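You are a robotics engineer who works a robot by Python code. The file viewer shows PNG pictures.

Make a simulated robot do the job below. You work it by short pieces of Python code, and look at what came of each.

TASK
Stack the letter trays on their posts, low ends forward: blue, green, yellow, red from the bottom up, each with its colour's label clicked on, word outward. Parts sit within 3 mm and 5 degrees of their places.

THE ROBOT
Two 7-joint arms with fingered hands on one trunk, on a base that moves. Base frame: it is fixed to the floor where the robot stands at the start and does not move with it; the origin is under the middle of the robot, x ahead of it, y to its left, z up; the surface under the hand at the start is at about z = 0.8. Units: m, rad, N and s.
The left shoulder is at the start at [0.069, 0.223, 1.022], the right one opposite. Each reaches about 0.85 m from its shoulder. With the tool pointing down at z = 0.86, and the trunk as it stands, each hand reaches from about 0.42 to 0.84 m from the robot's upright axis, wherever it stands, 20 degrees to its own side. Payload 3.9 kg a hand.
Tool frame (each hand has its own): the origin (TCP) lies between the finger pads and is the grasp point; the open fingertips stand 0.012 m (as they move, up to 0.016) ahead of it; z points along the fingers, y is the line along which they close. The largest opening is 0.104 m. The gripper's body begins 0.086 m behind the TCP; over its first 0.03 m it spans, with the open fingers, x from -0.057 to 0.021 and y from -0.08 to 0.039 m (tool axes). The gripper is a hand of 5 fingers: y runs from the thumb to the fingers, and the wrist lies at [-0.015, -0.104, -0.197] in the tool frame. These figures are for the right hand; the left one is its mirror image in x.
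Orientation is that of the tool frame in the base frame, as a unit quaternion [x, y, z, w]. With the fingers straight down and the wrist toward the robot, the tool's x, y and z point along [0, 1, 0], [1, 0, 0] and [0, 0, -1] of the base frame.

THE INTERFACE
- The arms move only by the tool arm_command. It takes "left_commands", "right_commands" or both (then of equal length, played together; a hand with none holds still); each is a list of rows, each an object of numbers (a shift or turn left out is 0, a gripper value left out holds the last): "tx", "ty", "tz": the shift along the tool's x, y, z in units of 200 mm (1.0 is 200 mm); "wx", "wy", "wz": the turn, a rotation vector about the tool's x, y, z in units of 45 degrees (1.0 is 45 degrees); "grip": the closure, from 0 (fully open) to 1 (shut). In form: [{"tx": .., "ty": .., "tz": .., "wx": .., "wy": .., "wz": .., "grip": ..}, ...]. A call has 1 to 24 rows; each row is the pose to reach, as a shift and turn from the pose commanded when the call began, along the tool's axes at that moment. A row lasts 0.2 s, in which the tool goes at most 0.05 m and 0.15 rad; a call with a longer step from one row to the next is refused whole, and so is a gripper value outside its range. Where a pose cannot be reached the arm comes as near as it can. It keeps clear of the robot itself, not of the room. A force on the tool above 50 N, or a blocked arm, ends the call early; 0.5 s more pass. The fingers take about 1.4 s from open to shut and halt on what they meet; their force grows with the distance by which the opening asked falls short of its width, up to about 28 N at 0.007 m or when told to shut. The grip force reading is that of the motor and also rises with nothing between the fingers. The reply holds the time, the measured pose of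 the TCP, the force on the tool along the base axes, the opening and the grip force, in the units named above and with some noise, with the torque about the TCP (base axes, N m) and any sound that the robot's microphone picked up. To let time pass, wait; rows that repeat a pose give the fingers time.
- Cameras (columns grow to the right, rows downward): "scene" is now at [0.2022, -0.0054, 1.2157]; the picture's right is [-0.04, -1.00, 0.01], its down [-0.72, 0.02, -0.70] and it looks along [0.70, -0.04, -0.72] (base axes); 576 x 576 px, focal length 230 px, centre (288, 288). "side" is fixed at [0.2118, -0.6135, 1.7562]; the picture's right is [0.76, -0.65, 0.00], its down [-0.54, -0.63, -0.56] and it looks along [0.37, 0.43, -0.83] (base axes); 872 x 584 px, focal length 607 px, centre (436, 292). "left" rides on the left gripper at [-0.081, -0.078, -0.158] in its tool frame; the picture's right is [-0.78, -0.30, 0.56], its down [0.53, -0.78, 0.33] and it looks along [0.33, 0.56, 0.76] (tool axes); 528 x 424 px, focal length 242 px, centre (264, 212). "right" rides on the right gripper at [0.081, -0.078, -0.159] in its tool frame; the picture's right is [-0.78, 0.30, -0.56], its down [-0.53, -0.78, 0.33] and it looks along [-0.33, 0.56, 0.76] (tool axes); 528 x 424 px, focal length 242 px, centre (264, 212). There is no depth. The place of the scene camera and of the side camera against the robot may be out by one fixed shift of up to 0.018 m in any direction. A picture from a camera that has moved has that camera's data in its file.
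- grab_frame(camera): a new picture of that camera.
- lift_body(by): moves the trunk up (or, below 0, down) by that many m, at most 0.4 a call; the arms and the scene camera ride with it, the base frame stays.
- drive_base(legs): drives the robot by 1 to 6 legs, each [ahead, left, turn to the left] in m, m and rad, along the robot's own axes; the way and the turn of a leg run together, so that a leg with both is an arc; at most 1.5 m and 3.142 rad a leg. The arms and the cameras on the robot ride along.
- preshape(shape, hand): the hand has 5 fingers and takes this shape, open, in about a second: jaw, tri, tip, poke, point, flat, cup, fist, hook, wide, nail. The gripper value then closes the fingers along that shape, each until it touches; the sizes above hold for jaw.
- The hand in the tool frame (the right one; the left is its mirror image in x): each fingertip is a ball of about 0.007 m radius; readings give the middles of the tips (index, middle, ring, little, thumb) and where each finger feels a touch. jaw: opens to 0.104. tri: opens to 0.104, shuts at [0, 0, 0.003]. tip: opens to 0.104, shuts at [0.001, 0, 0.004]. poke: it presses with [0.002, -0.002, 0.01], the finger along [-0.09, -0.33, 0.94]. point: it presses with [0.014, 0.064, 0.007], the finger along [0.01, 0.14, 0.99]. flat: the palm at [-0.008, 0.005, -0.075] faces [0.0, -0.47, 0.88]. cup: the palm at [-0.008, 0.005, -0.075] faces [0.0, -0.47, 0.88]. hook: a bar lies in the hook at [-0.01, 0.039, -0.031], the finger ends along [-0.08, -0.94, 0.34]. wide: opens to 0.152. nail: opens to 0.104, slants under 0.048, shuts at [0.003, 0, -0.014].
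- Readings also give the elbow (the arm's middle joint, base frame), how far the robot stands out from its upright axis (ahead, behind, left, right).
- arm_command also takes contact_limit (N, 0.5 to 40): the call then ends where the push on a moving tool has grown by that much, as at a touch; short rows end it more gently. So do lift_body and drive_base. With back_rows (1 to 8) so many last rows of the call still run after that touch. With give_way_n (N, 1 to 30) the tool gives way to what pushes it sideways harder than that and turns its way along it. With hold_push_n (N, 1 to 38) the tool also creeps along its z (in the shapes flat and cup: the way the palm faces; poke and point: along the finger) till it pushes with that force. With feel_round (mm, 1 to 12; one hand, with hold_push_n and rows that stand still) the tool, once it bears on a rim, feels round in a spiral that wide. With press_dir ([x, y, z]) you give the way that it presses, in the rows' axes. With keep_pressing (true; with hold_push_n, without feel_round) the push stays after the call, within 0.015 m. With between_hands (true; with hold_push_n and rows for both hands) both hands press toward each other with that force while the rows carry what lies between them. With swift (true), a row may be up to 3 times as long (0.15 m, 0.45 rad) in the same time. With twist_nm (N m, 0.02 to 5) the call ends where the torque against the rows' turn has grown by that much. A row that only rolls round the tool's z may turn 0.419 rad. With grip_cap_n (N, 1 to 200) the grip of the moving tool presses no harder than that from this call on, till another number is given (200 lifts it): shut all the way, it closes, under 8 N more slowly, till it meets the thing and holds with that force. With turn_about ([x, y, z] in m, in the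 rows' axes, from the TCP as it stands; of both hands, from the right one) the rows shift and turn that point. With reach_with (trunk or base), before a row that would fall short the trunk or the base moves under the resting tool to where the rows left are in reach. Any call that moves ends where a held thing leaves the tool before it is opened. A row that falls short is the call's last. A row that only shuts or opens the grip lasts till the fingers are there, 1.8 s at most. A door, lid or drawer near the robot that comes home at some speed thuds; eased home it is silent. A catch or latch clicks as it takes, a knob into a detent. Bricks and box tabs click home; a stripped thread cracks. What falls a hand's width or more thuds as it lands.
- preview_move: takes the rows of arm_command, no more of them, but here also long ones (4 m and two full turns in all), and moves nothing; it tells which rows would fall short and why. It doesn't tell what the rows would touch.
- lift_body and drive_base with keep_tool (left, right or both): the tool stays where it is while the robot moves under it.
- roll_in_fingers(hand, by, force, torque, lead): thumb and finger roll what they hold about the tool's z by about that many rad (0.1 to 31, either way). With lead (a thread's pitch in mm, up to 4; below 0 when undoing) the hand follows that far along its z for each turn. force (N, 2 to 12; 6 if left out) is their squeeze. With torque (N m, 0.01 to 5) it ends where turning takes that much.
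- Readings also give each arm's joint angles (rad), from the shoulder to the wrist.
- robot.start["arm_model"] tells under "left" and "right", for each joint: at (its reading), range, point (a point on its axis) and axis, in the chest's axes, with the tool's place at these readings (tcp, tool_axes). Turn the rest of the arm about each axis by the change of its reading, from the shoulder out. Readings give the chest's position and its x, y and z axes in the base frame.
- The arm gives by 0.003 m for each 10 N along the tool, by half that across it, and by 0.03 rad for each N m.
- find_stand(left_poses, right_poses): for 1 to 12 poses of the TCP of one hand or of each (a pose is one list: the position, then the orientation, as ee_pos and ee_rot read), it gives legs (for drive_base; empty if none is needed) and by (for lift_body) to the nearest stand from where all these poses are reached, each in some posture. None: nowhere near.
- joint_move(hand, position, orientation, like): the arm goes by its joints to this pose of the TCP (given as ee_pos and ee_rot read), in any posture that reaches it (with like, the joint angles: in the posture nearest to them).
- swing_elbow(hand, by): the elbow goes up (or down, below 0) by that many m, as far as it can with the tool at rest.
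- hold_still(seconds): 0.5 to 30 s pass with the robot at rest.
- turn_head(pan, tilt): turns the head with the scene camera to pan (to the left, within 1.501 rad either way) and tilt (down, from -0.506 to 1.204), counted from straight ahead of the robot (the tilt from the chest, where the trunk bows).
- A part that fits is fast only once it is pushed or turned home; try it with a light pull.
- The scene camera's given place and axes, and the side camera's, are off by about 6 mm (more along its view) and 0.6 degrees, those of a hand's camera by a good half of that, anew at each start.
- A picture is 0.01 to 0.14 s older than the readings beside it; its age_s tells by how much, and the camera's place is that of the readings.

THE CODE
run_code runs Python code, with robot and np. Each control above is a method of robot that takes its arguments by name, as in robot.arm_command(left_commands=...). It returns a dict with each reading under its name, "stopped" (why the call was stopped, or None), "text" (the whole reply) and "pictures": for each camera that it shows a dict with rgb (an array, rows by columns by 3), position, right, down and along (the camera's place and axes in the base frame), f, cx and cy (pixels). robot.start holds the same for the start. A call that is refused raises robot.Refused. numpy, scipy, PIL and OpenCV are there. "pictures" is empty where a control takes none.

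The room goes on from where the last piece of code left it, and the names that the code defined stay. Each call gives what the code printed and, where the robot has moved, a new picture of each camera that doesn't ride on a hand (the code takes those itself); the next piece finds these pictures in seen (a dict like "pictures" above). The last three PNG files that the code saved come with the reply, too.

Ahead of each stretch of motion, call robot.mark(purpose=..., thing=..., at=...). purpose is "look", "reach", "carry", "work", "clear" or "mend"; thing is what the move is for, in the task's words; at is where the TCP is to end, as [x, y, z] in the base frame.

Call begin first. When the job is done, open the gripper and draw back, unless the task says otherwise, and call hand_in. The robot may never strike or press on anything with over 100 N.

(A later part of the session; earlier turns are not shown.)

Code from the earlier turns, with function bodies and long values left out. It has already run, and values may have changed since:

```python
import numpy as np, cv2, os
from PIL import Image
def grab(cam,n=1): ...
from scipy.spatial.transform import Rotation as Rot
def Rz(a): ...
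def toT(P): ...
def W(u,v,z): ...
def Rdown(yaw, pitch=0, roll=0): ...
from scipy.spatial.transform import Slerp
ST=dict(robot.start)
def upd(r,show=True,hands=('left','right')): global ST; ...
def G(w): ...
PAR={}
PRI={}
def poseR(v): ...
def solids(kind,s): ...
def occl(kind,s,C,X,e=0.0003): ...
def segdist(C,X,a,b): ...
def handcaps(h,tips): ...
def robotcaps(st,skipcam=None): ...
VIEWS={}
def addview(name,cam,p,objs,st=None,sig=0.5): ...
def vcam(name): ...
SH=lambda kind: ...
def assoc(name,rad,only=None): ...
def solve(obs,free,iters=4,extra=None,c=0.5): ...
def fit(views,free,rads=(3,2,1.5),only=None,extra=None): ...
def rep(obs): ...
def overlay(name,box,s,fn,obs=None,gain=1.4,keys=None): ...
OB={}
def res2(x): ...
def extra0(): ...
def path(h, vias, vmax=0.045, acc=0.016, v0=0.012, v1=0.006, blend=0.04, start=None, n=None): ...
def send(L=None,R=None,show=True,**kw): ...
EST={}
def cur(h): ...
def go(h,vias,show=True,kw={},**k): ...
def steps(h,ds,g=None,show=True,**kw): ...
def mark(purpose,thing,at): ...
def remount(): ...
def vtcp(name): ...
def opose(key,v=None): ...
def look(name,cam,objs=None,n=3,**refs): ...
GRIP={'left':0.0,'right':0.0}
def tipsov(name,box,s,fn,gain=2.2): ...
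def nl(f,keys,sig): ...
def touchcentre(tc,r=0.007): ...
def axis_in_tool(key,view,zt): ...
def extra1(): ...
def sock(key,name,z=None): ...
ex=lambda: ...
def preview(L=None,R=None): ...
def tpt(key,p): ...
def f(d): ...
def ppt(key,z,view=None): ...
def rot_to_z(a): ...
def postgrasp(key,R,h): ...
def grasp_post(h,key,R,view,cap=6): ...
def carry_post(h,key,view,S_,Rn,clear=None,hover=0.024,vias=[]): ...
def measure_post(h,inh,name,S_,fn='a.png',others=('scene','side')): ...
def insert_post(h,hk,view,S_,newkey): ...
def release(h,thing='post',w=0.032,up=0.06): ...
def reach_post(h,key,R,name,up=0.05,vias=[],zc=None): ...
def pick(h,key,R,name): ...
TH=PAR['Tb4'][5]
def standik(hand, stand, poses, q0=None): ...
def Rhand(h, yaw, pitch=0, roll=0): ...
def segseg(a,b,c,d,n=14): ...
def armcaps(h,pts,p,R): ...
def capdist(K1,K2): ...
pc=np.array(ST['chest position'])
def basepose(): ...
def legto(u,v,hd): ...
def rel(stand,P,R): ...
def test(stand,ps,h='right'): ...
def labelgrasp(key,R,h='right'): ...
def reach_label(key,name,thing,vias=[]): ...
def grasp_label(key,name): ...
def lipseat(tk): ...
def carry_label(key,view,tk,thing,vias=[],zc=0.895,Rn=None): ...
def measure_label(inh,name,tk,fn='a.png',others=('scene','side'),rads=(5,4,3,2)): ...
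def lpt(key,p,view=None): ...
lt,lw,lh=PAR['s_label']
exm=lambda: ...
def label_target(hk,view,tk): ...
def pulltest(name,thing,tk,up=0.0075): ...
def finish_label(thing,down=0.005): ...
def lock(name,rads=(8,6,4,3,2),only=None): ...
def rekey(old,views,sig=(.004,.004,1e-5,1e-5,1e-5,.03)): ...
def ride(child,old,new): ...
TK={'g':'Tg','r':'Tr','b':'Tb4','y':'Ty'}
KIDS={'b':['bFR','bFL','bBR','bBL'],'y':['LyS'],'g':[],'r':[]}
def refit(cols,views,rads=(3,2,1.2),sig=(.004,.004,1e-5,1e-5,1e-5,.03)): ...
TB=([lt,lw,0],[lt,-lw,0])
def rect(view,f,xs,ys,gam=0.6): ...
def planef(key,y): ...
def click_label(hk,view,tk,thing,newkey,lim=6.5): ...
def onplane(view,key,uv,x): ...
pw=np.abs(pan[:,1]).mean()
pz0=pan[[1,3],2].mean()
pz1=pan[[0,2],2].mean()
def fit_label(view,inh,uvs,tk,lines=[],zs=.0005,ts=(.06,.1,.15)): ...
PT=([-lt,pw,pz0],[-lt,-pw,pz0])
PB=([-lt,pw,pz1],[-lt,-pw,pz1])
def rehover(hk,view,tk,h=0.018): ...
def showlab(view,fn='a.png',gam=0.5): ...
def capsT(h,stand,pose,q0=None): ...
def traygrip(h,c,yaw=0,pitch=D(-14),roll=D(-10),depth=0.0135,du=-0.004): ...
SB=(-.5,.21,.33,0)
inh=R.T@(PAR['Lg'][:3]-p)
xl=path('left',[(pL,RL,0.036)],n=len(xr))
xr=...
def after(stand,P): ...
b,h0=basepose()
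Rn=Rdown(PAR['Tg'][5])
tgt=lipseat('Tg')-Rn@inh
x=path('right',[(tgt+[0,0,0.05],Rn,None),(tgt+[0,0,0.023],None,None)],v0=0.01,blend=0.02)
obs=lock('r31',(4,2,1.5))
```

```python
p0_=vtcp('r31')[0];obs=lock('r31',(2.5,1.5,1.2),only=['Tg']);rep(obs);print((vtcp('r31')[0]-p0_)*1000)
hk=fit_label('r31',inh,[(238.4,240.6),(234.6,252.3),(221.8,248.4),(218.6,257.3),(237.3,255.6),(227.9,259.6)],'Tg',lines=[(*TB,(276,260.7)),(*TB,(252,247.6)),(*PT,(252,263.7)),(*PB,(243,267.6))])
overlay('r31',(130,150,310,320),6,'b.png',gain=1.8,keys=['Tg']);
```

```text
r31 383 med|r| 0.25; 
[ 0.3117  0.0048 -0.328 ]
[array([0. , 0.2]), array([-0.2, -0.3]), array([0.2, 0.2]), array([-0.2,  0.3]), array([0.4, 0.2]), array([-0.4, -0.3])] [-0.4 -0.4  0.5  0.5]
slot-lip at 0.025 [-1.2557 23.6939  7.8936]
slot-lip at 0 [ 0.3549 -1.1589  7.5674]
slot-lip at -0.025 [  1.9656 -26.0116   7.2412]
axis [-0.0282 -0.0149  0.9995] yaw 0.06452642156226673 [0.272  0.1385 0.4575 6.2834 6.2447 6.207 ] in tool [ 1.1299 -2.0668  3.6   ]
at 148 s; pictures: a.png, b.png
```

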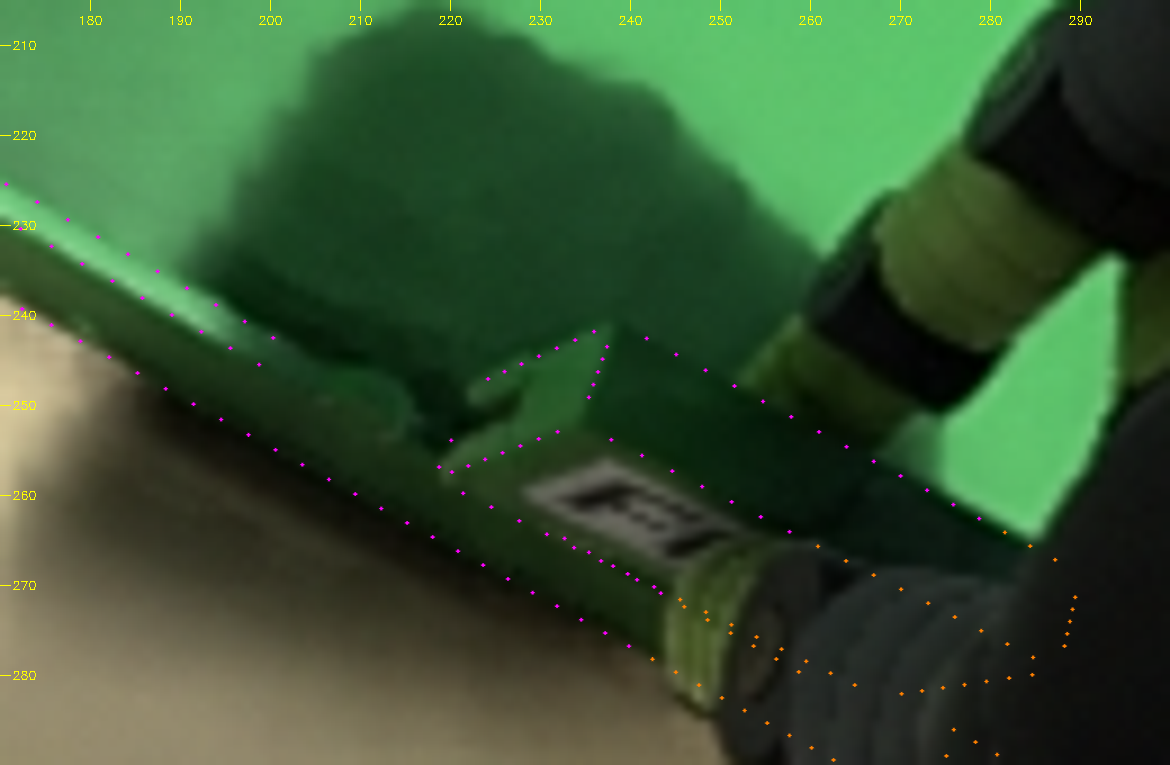

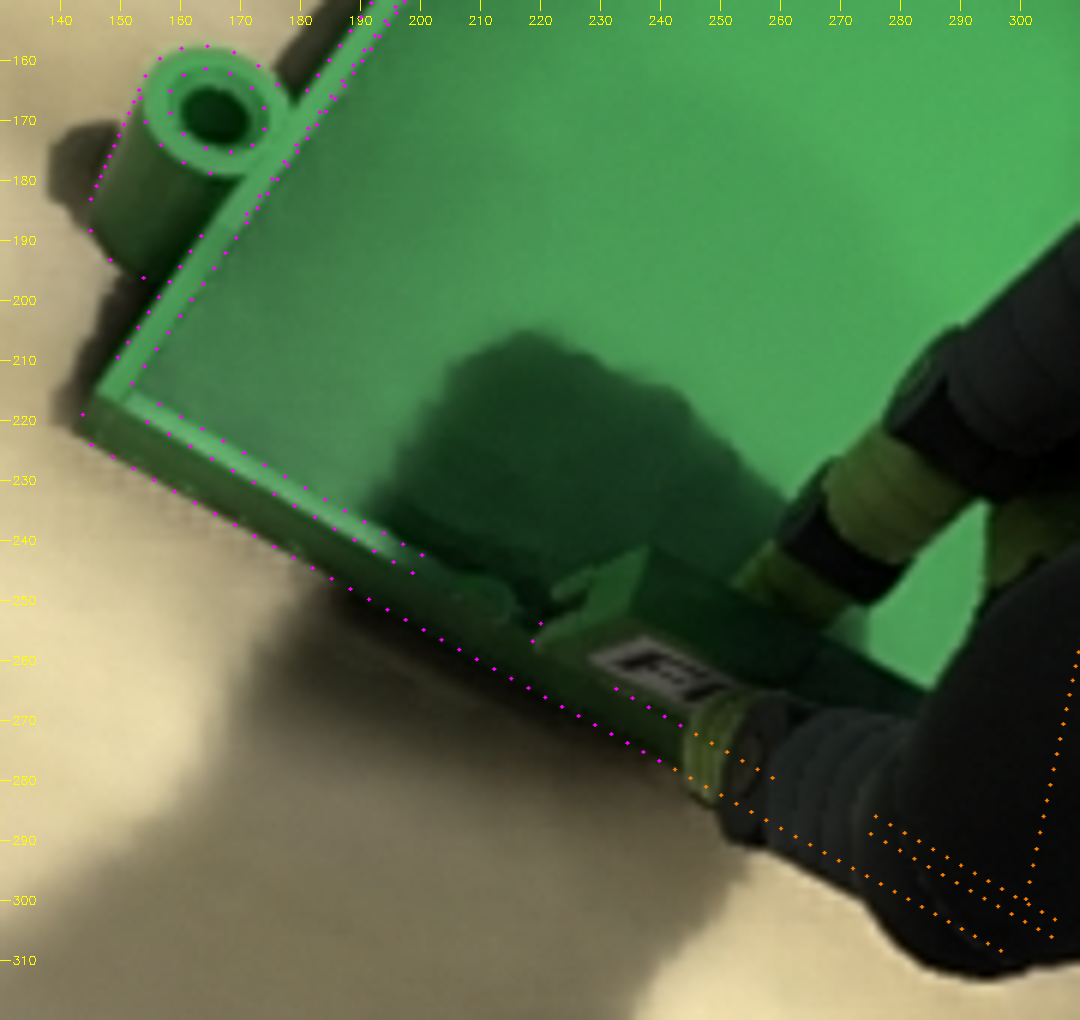

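```python
yw=PAR[hk][5]-PAR['Tg'][5];PAR[hk][5]-=yw*0.45
k2,v2=rehover(hk,'r31','Tg',h=0.0175)
lock(v2,(2.5,1.5,1.2),only=['Tg']);showlab(v2)
```

```text
now slot-lip [ 0.0292 -2.3236  6.7954] axis [ 0.0055 -0.0069  1.    ] yaw 0.0064846890648315725
at 149 s; pictures: scene, side, a.png
```

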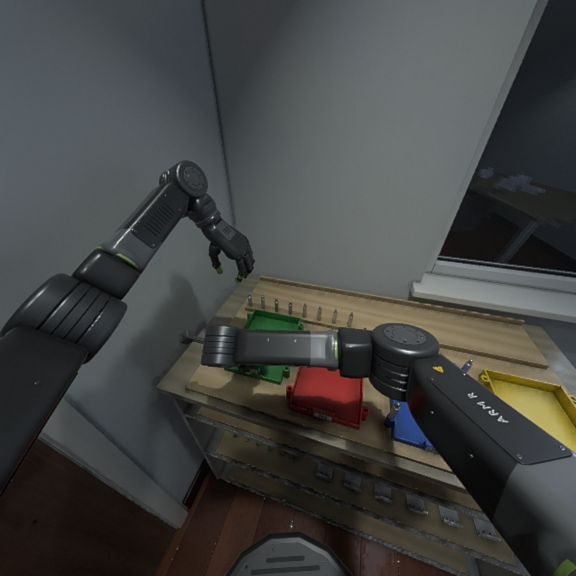

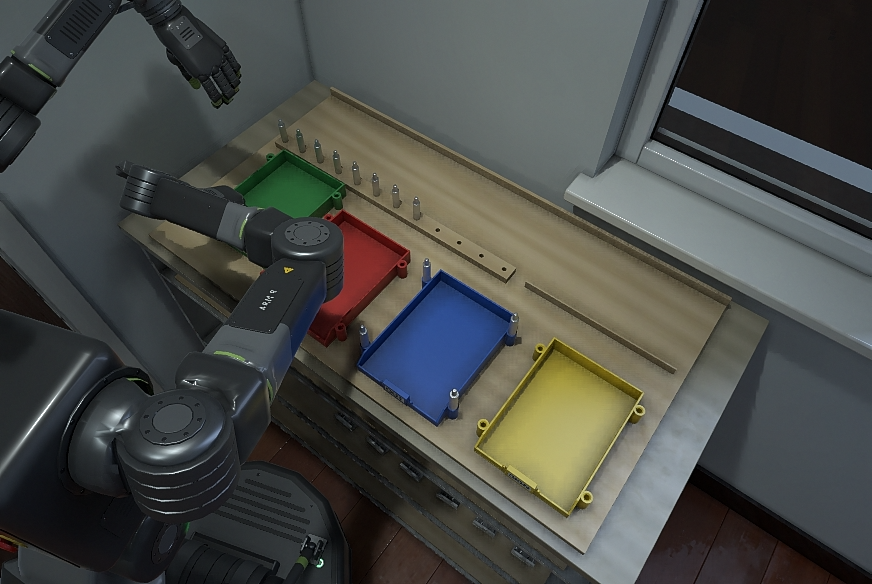

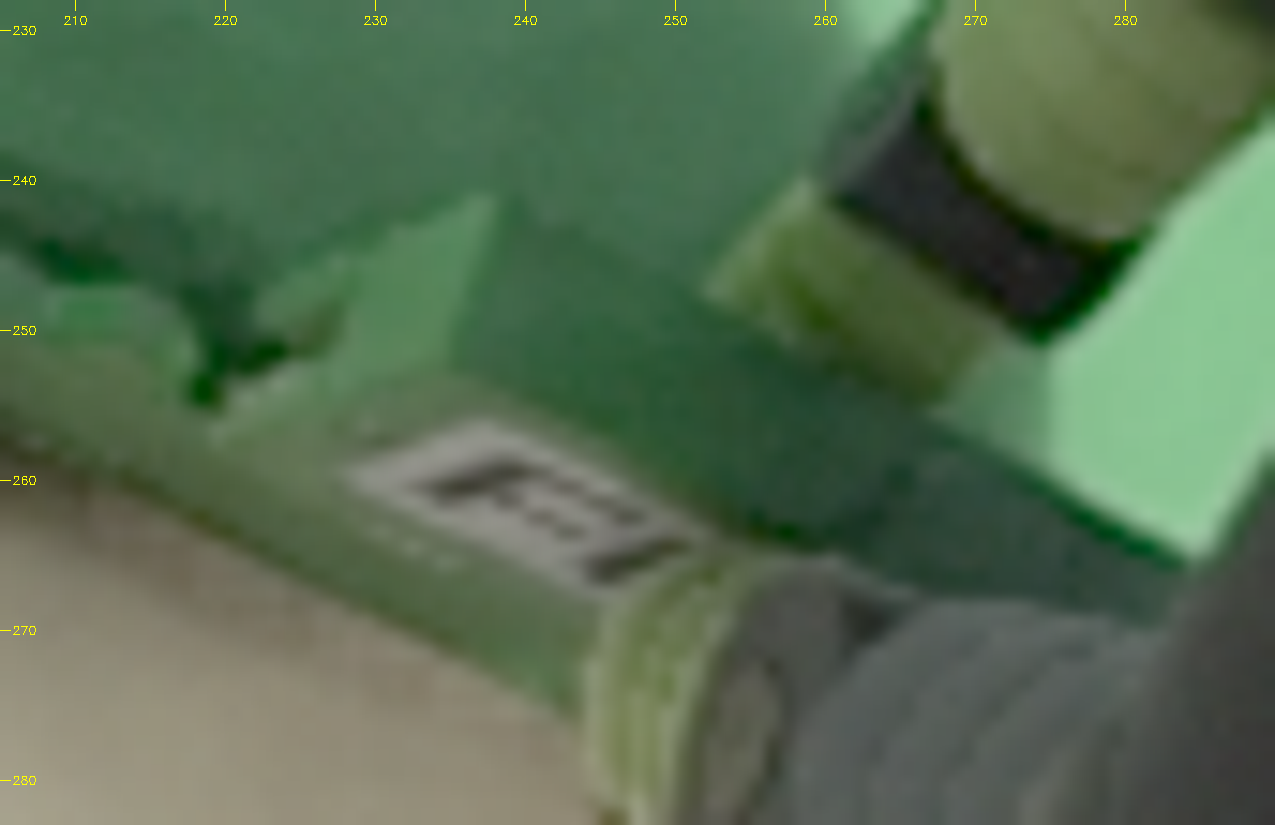

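```python
hk=fit_label(v2,inh,[(238.4,240.6),(234.6,252.3),(221.8,248.4),(218.6,257.3),(237.3,255.6),(227.9,259.6)],'Tg',lines=[(*TB,(276,260.7)),(*TB,(252,247.6)),(*PT,(252,263.7)),(*PB,(243,267.6))])
yw=PAR[hk][5]-PAR['Tg'][5];PAR[hk][5]-=yw*0.75
ok=click_label(hk,v2,'Tg','green label','LgS',7);print(ok)
```

```text
[array([0. , 0.2]), array([-0.2, -0.3]), array([0.2, 0.2]), array([-0.2,  0.3]), array([0.4, 0.2]), array([-0.4, -0.3])] [-0.4 -0.4  0.5  0.5]
slot-lip at 0.025 [-0.7701 22.5604  6.5364]
slot-lip at 0 [-0.0848 -2.337   6.4357]
slot-lip at -0.025 [  0.6006 -27.2344   6.3349]
axis [ 0.0038 -0.0039  1.    ] yaw 0.02752802033623708 [0.2537 0.151  0.4584 6.3057 6.2158 6.1691] in tool [ 1.1269 -2.0856  3.6   ]
t 151.8 stopped: None
  right [0.3967, 0.1838, 0.8375] T [-0.062   0.4491  0.8375] [0.637, 0.771, -0.014, -0.004] F [-0.4, -2.2, 6.3] M [0.01, 0.0, 0.03] w 0.002 gf 5.8 elbowT [-0.127  0.14   1.073] q [1.26, -0.037, -1.597, 1.358, 0.63, -1.632, 1.784]
  extra {'right_touch': [[0.0009, 0.0029, 0.0045], None, None, None, [0.0012, -0.0066, 0.0034]], "right joints allow a turn about the tool's z of": [0.873, -2.618], 'heard': 'snap'}
seat error [-0.5076  1.7173  0.2143] heard snap
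pull force [0.1, 0.12, -1.27] None [0.3958, 0.1846, 0.8421]
True
at 153 s; pictures: scene, side, a.png
```

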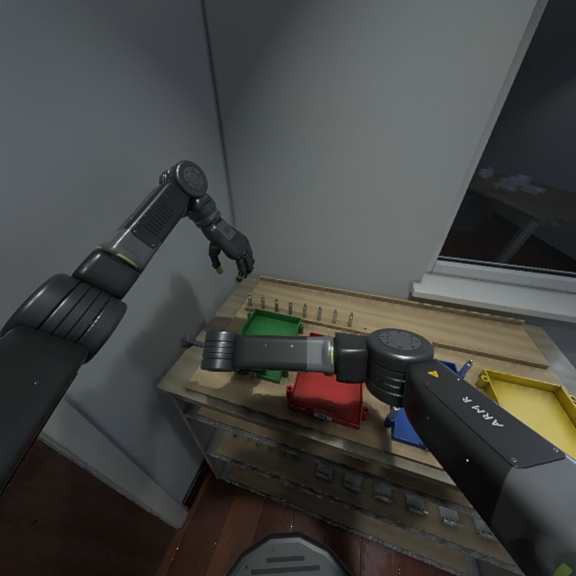

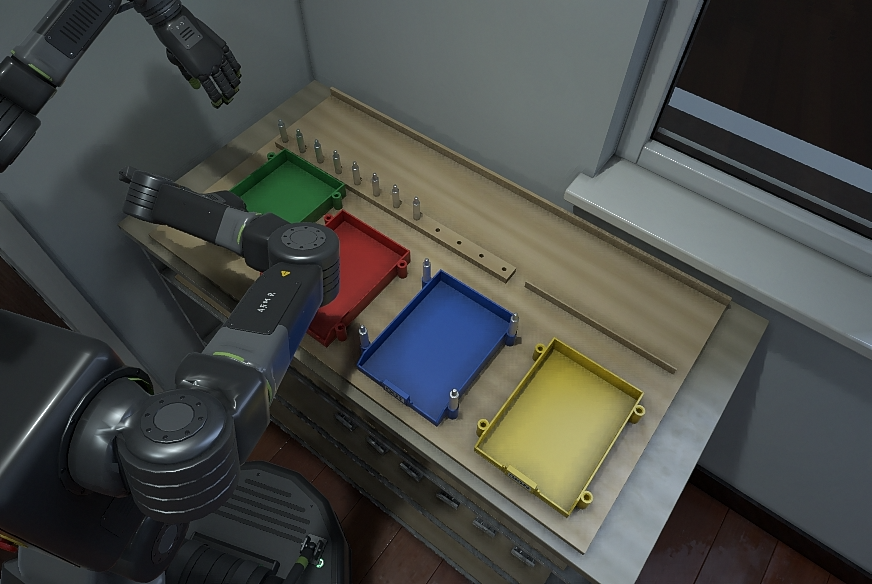

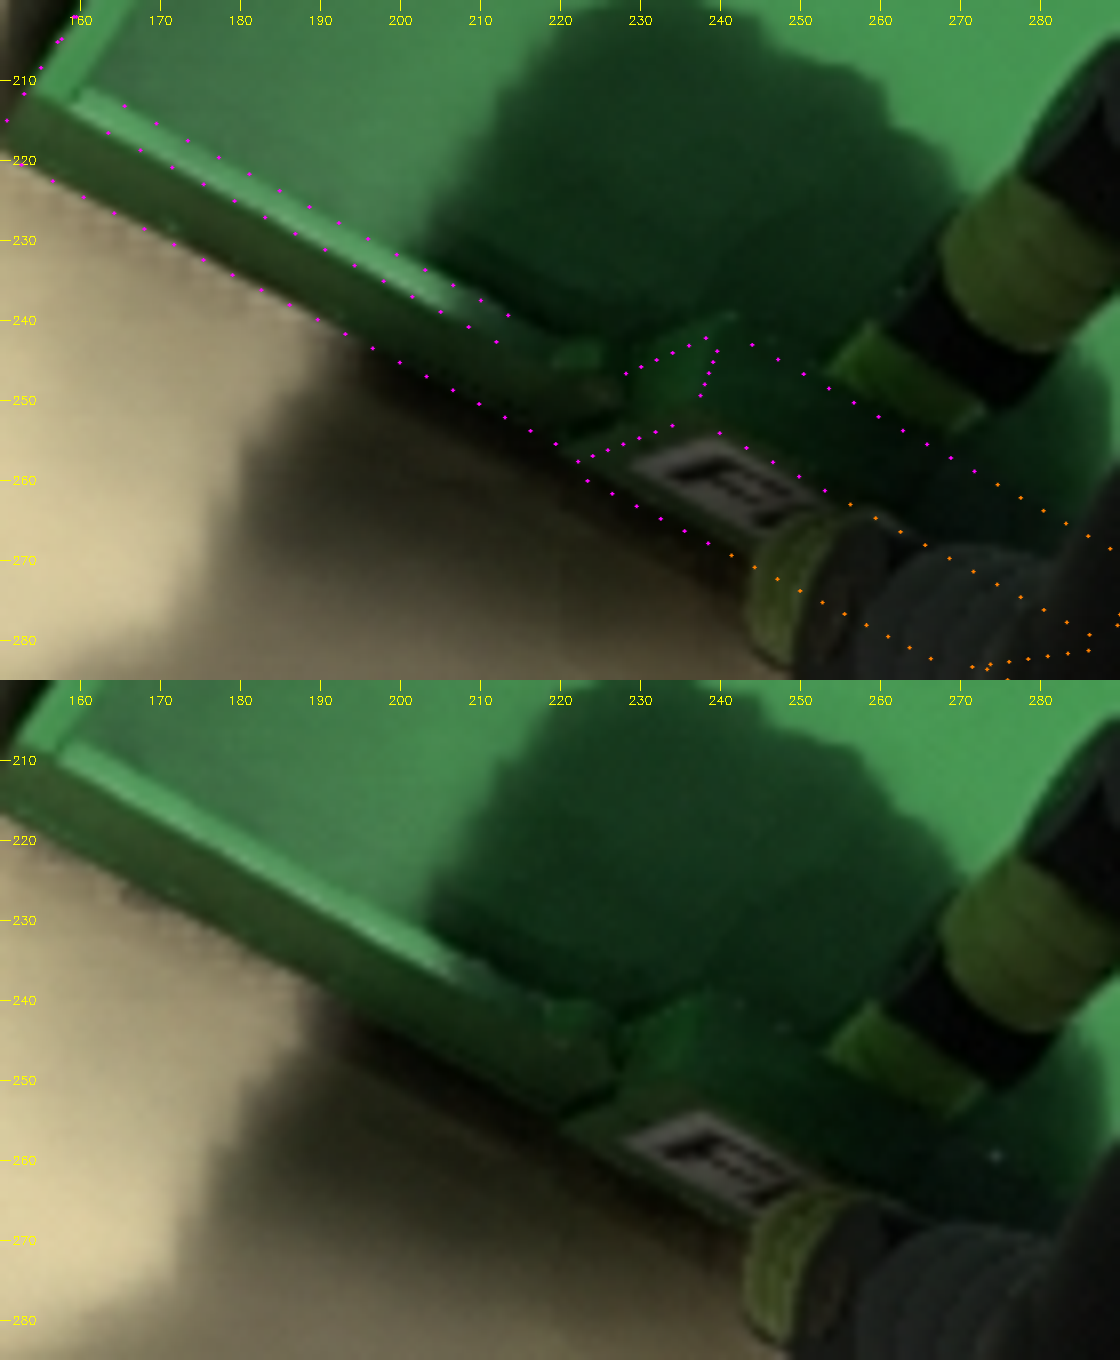

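```python
finish_label('green label');OB['LgS']='label';KIDS['g'].append('LgS')
def TW(g): return W(*g[:3]),Rz(TH)@g[3]
def traygrips(c,**k):
    q=PAR[TK[c]];cc=toT(q[:3]);return {h:TW(traygrip(h,cc,q[5]-TH,**k)) for h in ('left','right')}
TG=traygrips('g',depth=0.0125)
p,R=cur('right');mark('reach','green tray',TG['right'][0])
xr=path('right',[(p+[0,0,0.06],R,None),(TG['right'][0]+[0,0,0.075],TG['right'][1],None)],v0=0.008,blend=0.03)
xl=path('left',[(TG['left'][0]+[0,0,0.075],TG['left'][1],0.028)],n=len(xr))
# left waits a little so that it comes down once the right wrist has swung away
xl=[(cur('left')[0],cur('left')[1],None)]*4+path('left',[(TG['left'][0]+[0,0,0.075],TG['left'][1],0.028)],n=len(xr)-4)
print(len(xr),len(xl),preview(L=[a[:2] for a in xl],R=[a[:2] for a in xr])[:200])
def simclear(xl,xr):
    b,h0=basepose();bt=toT(np.r_[b,0]);st=(bt[0],bt[1],h0-TH,ST['chest position'][2]-pc[2]);out=[]
    for a,c in zip(xl,xr):
        _,m1,p1,K1=capsT('left',st,(*toT(a[0]),Rz(-TH)@a[1]));_,m2,p2,K2=capsT('right',st,(*toT(c[0]),Rz(-TH)@c[1]));out.append((round(capdist(K1,K2),3),round(m1,2),round(m2,2),round(p1[3][1],3)))
    return np.array(out)
print(simclear(xl,xr).T)
```

```text
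18 18 every row is in reach
left fingertips at the last pose, as now bent (base frame): [[0.482, 0.265, 0.903], [0.499, 0.268, 0.906], [0.514, 0.269, 0.912], [0.529, 0.267, 0.926], [0.477, 0.314, 0.918]]
ri
[[0.129 0.12  0.103 0.097 0.088 0.08  0.072 0.062 0.051 0.041 0.036 0.037 0.041 0.044 0.044 0.043 0.044 0.045]
 [0.42  0.42  0.42  0.42  0.43  0.44  0.46  0.48  0.5   0.52  0.54  0.56  0.58  0.59  0.6   0.61  0.62  0.62 ]
 [0.35  0.35  0.37  0.42  0.47  0.52  0.56  0.6   0.64  0.67  0.69  0.71  0.72  0.73  0.73  0.72  0.72  0.72 ]
 [0.597 0.597 0.597 0.597 0.598 0.6   0.602 0.604 0.605 0.606 0.606 0.605 0.604 0.603 0.602 0.6   0.599 0.599]]
at 155 s; pictures: scene, side
```

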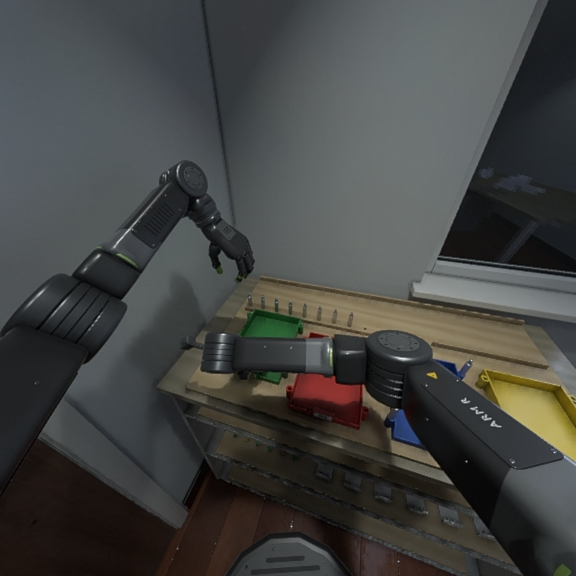

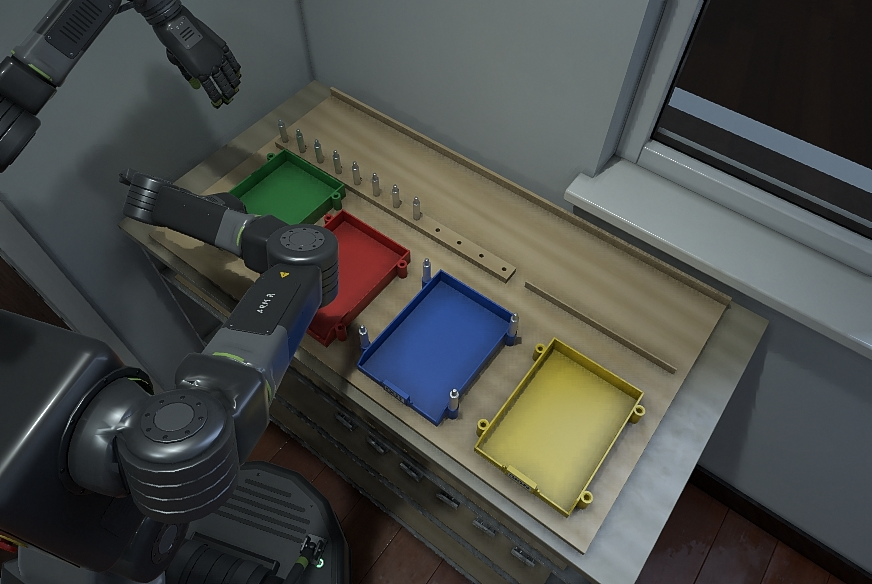

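```python
r=send(L=xl,R=xr)
r=upd(robot.preshape(shape='jaw',hand='right'),False);EST.clear();GRIP['right']=0.0
look('r32','right',n=3);look('l32','left',n=3);look('side32','side',n=3);look('scene32','scene',n=3)
static=[k for k in OB if k not in ('Tg','LgS')]
for v in ('r32','scene32'): obs=lock(v,(5,3,2,1.2),only=static);rep(obs)
refit('g',['r32','side32','scene32'])
print(PAR['c_left']*1000,PAR['c_right']*1000,[k for k,v in VIEWS.items() if v['cam']=='left'])
overlay('l32',(0,0,528,424),2,'a.png');overlay('r32',(0,0,528,424),2,'b.png');
```

```text
t 159.9 stopped: None
  left [0.4816, 0.2893, 0.9154] T [0.0436 0.5338 0.9154] [0.983, 0.104, 0.071, -0.131] F [-0.2, 0.4, 0.5] M [0.01, 0.01, -0.03] w 0.028 gf 0.0 elbowT [-0.275  0.58   1.094] q [1.288, 0.204, -0.853, 0.749, 1.276, -1.571, -1.571]
  right [0.5209, 0.1257, 0.9139] T [0.0467 0.3656 0.9139] [-0.126, 0.981, -0.111, 0.098] F [-0.6, -0.2, -0.7] M [-0.04, -0.01, -0.04] w 0.0285 gf 0.2 elbowT [-0.084  0.027  1.143] q [1.466, 0.33, -1.506, 1.26, 1.435, -1.121, -0.396]
  extra {"left joints allow a turn about the tool's z of": [0.175, -2.967], "right joints allow a turn about the tool's z of": [2.793, -0.873]}
r32 354 med|r| 0.14; 
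scene32 861 med|r| 0.25; 
r32 649 med|r| 0.16; side32 1247 med|r| 0.12; scene32 1088 med|r| 0.26; 
g moved [ -0.5   1.8   0.   -0.    0.  -19. ] sd [0.1 0.1 0.  0.  0.  0.6]
[-0.6901  2.0363  3.6599 -3.5849 -6.9189 -2.5478] [-0.4522 -1.6744  4.2044  0.9916  1.3711  1.4574] ['left0', 'l1', 'l18', 'l29', 'l32']
at 163 s; pictures: scene, side, a.png, b.png
```

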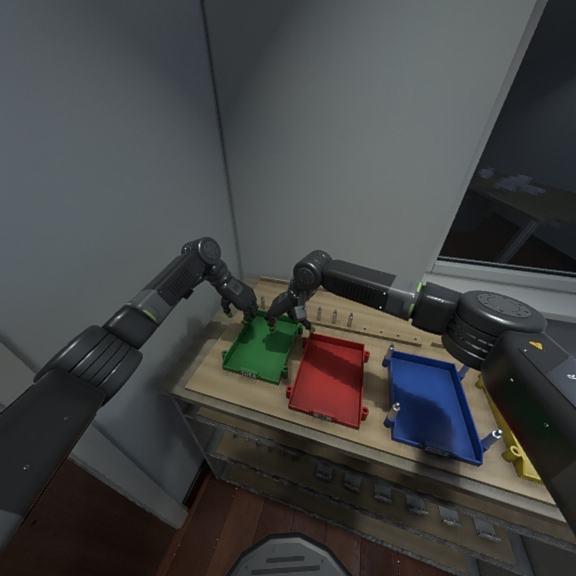

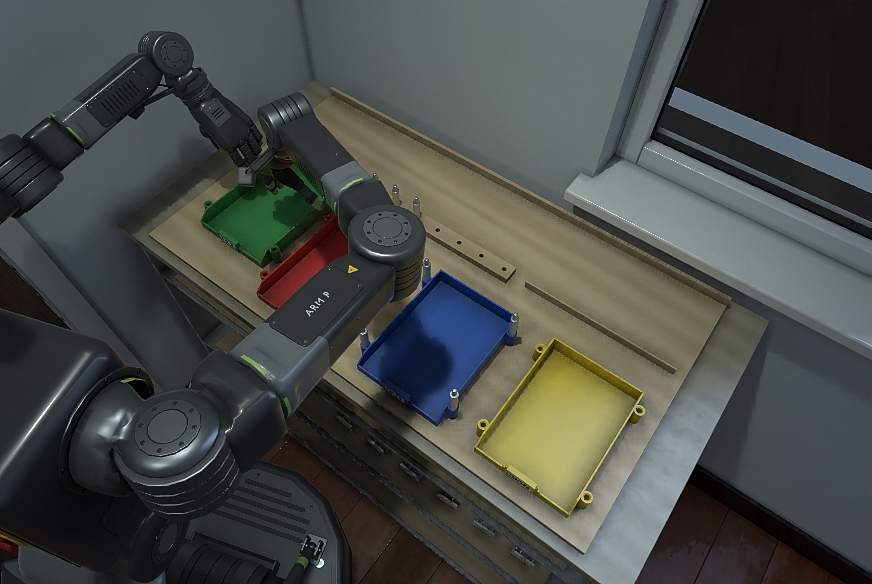

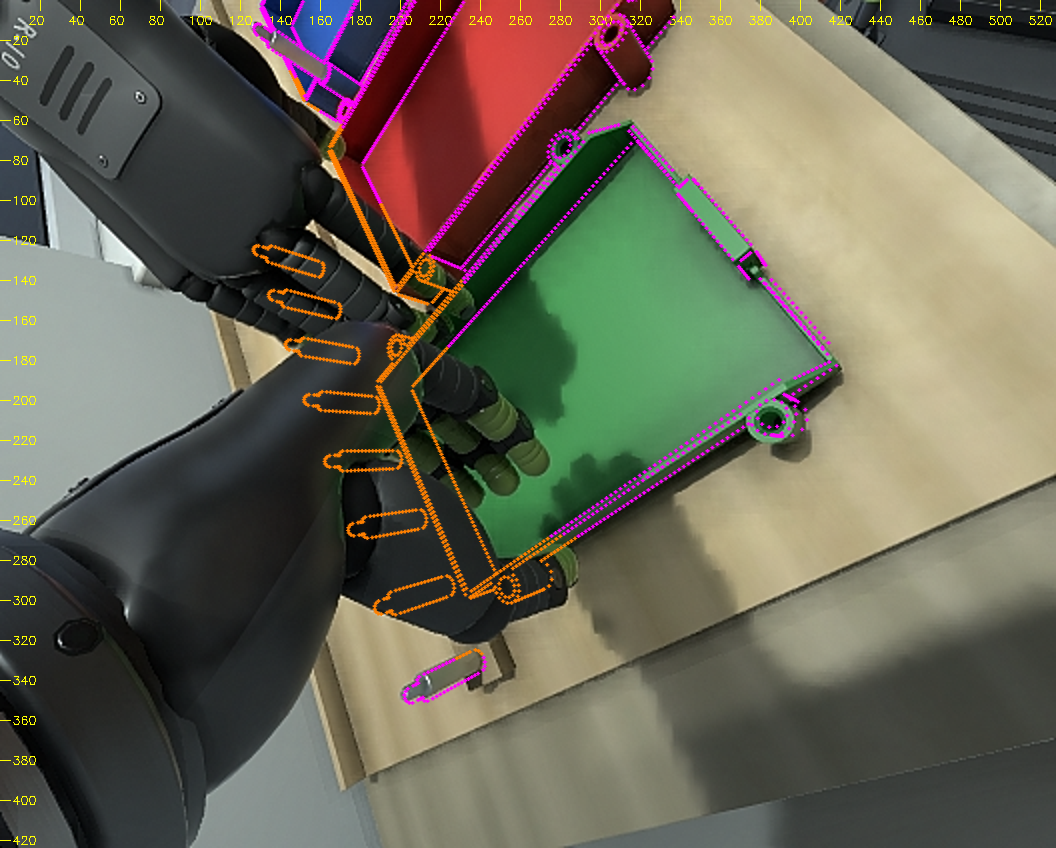

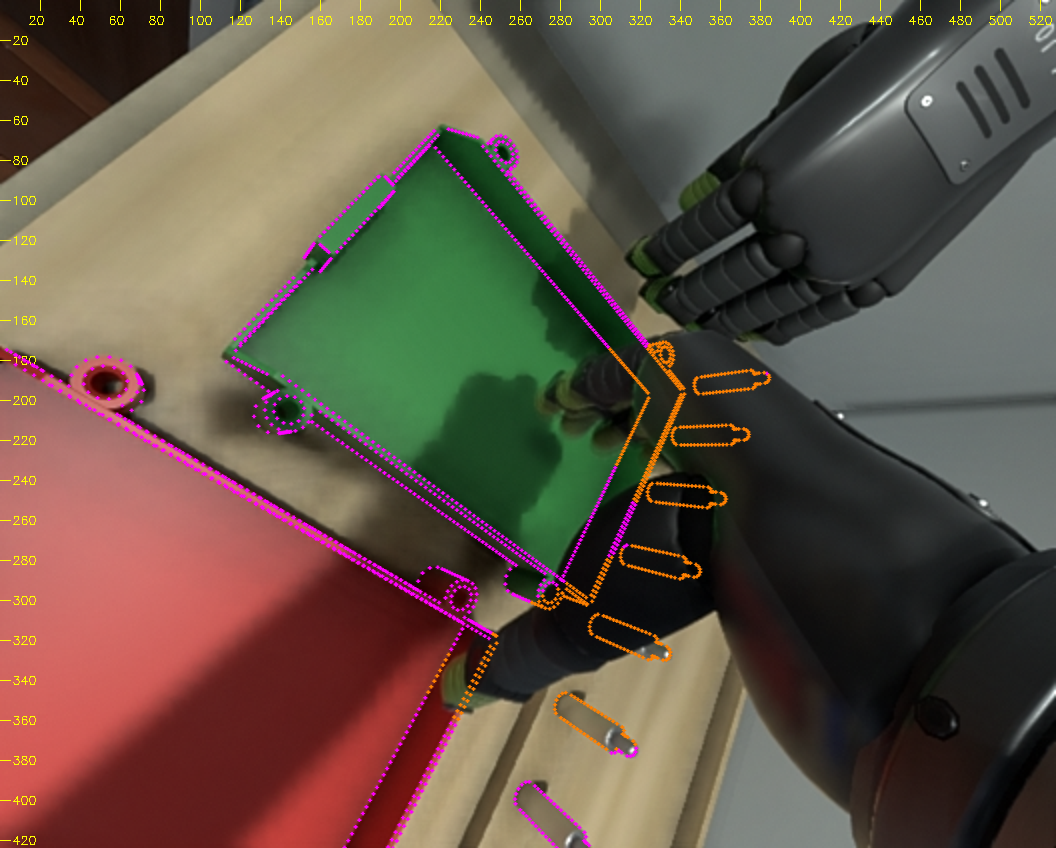

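```python
LV=['left0','l1','l18','l29','l32']
old=PAR['c_left'].copy()
obs,sd=fit(LV,['c_left']+['v_'+v for v in LV],(4,3,2,1.5,1.2));rep(obs)
print(PAR['c_left']*1000,(PAR['c_left']-old)*1000,sd['c_left']*1000,PRI['c_left'])
for v in LV: print(v,((PAR['v_'+v]-PRI['v_'+v][0])*1000).round(1),((vtcp(v)[0]-VIEWS[v]['st']['left_ee_pos'])*1000).round(1))
a=tipsov('l32',(200,190,320,310),8,None,gain=1.3);b=tipsov('l29',(200,190,320,310),8,None,gain=1.3);Image.fromarray(np.hstack([a,b])).save('a.png')
print(ST['left_fingertips'])
```

```text
left0 798 med|r| 0.15; l1 792 med|r| 0.15; l18 979 med|r| 0.17; l29 1287 med|r| 0.18; l32 598 med|r| 0.41; 
[ 0.1238  1.8728  3.2314 -4.8704 -7.6027 -2.6953] [ 0.8139 -0.1635 -0.4285 -1.2855 -0.6838 -0.1475] [0.2718 0.2675 0.2432 0.541  0.5972 0.4933] (array([0., 0., 0., 0., 0., 0.]), array([0.0025, 0.0025, 0.0035, 0.005 , 0.005 , 0.005 ]))
left0 [-1.  -0.  -0.1  0.9 -0.6  0. ] [1.  0.6 1.4]
l1 [ 0.3 -0.1  0.7  0.7  0.2 -0.2] [ 0.  -0.2 -0.5]
l18 [-0.8 -0.2 -0.3 -0.3 -0.9 -0.7] [-0.7  0.4  1.4]
l29 [ 1.7  0.9 -1.  -0.8  0.8  0.9] [-0.5  2.4 -0.2]
l32 [-0.1 -0.5  0.7 -0.7  0.2 -0.2] [ 0.4 -0.6 -0.8]
[[-0.0061, 0.0211, 0.0036], [0.0108, 0.0211, 0.0037], [0.0273, 0.0224, -0.0005], [0.0431, 0.0242, -0.0119], [-0.0005, -0.0232, 0.0032]]
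at 163 s; pictures: a.png
```

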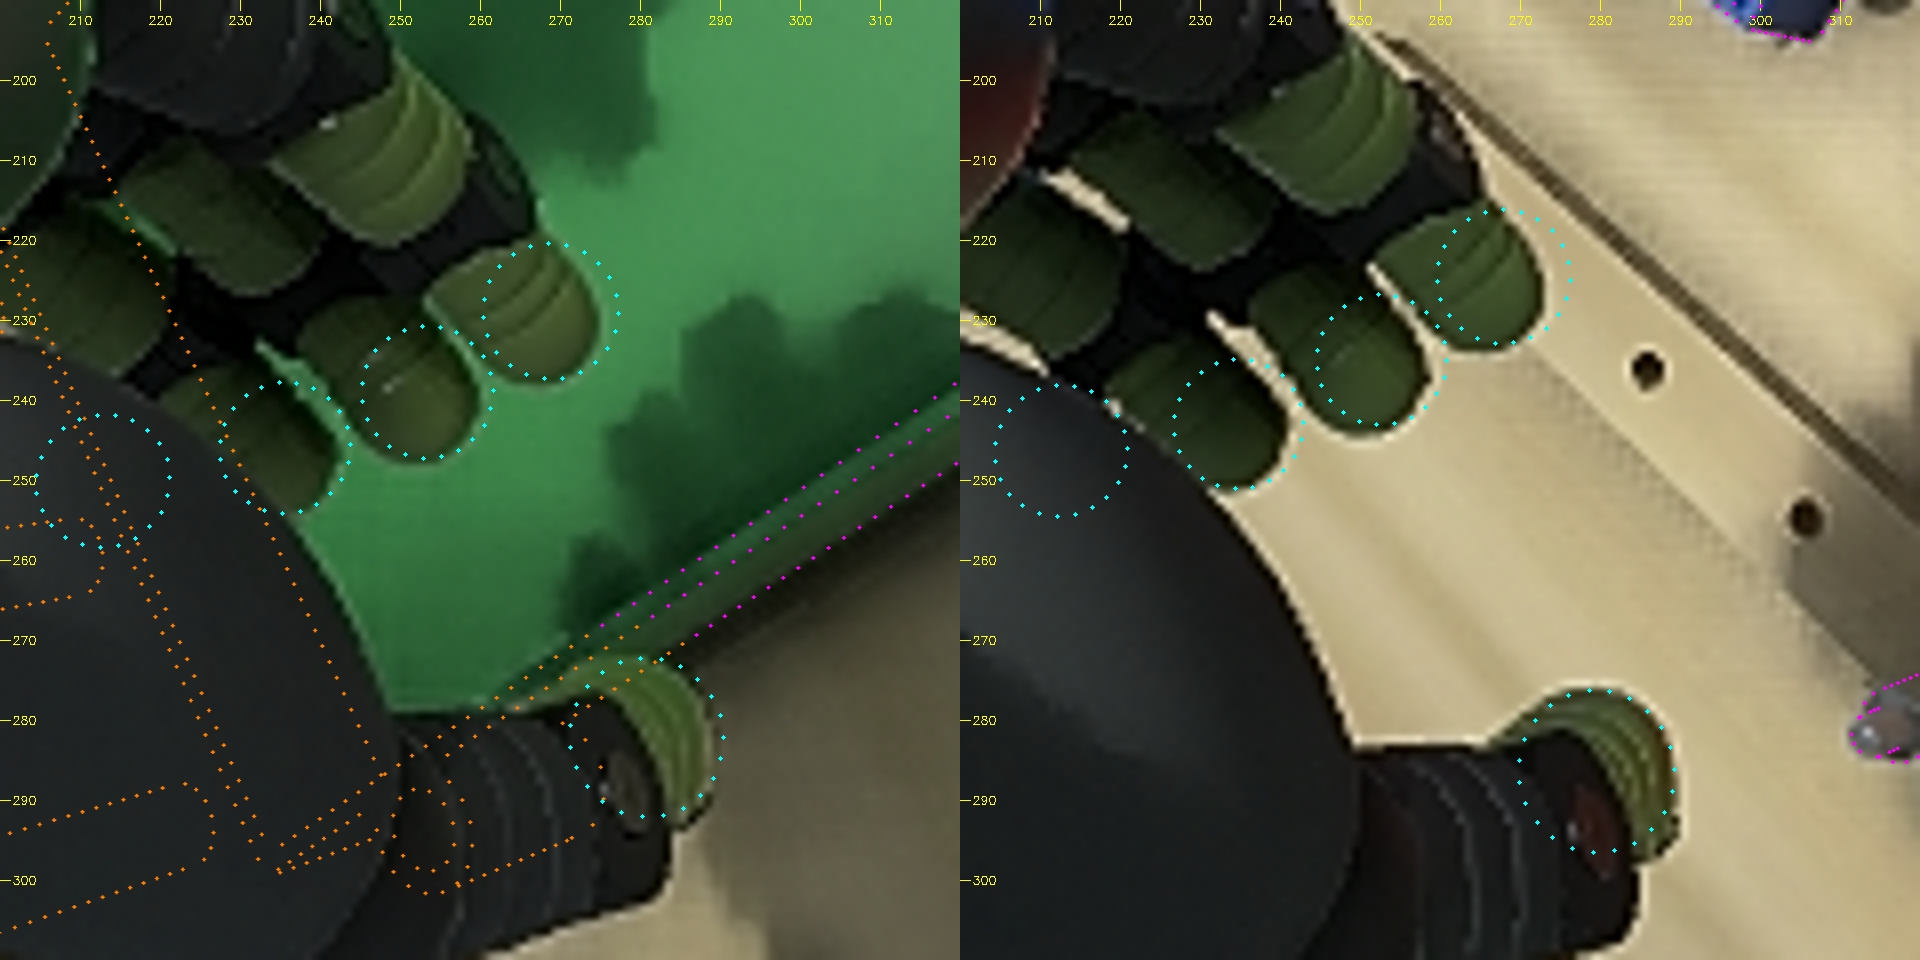

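```python
obs=lock('l32',(3,2,1.2));rep(obs)
TG=traygrips('g',depth=0.0125);EST['left']=vtcp('l32');EST['right']=vtcp('r32')
def descend(h,tp,fs,g=None):
    p,R=cur(h);pg,Rg=tp;sl=Slerp([0,1],Rot.from_matrix([R,Rg]));out=[]
    for f in fs:
        k=min(1,(1-f)*2.2);out.append((np.r_[p[:2]+(pg[:2]-p[:2])*k,pg[2]+f*(p[2]-pg[2])],sl(k).as_matrix(),g))
    return out
fs=(0.94,0.85,0.75,0.64,0.52,0.4,0.28,0.17,0.08,0.02,0)
r=send(L=descend('left',TG['left'],fs,G(0.028)),R=descend('right',TG['right'],fs,G(0.028)))
look('r33','right',n=3);look('l33','left',n=3)
for v,h in (('r33','right'),('l33','left')): obs=lock(v,(4,2,1.2));rep(obs);print(h,'off',(Rz(-TH)@(vtcp(v)[0]-TG[h][0])*1000).round(1),'read',(Rz(-TH)@(cur(h)[0]-TG[h][0])*1000).round(1))
a=tipsov('l33',(170,130,400,330),4,None,gain=1.5);b=tipsov('r33',(130,130,360,330),4,None,gain=1.5);Image.fromarray(np.hstack([a,b])).save('a.png')
```

```text
l32 602 med|r| 0.41; 
t 167.9 stopped: None
  left [0.4847, 0.2916, 0.8383] T [0.0471 0.5354 0.8383] [0.984, 0.095, 0.075, -0.131] F [0.4, -0.5, 0.1] M [0.01, -0.02, -0.01] w 0.028 gf 0.0 elbowT [-0.279  0.562  1.07 ] q [1.213, 0.15, -0.86, 0.592, 1.243, -1.442, -1.719]
  right [0.517, 0.1313, 0.8378] T [0.0441 0.3719 0.8378] [-0.116, 0.982, -0.114, 0.099] F [0.4, 0.0, 0.1] M [0.0, -0.05, -0.01] w 0.0284 gf 0.0 elbowT [-0.092  0.042  1.105] q [1.358, 0.284, -1.567, 1.183, 1.358, -0.995, -0.384]
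  extra {"left joints allow a turn about the tool's z of": [0.0, -2.967], "right joints allow a turn about the tool's z of": [2.443, -0.698]}
r33 715 med|r| 0.20; 
right off [ 0.6  2.  -0.6] read [-0.7  2.3 -0.8]
l33 520 med|r| 0.23; 
left off [ 0.5  1.1 -1.3] read [ 1.4  0.3 -0.3]
at 168 s; pictures: scene, side, a.png
```

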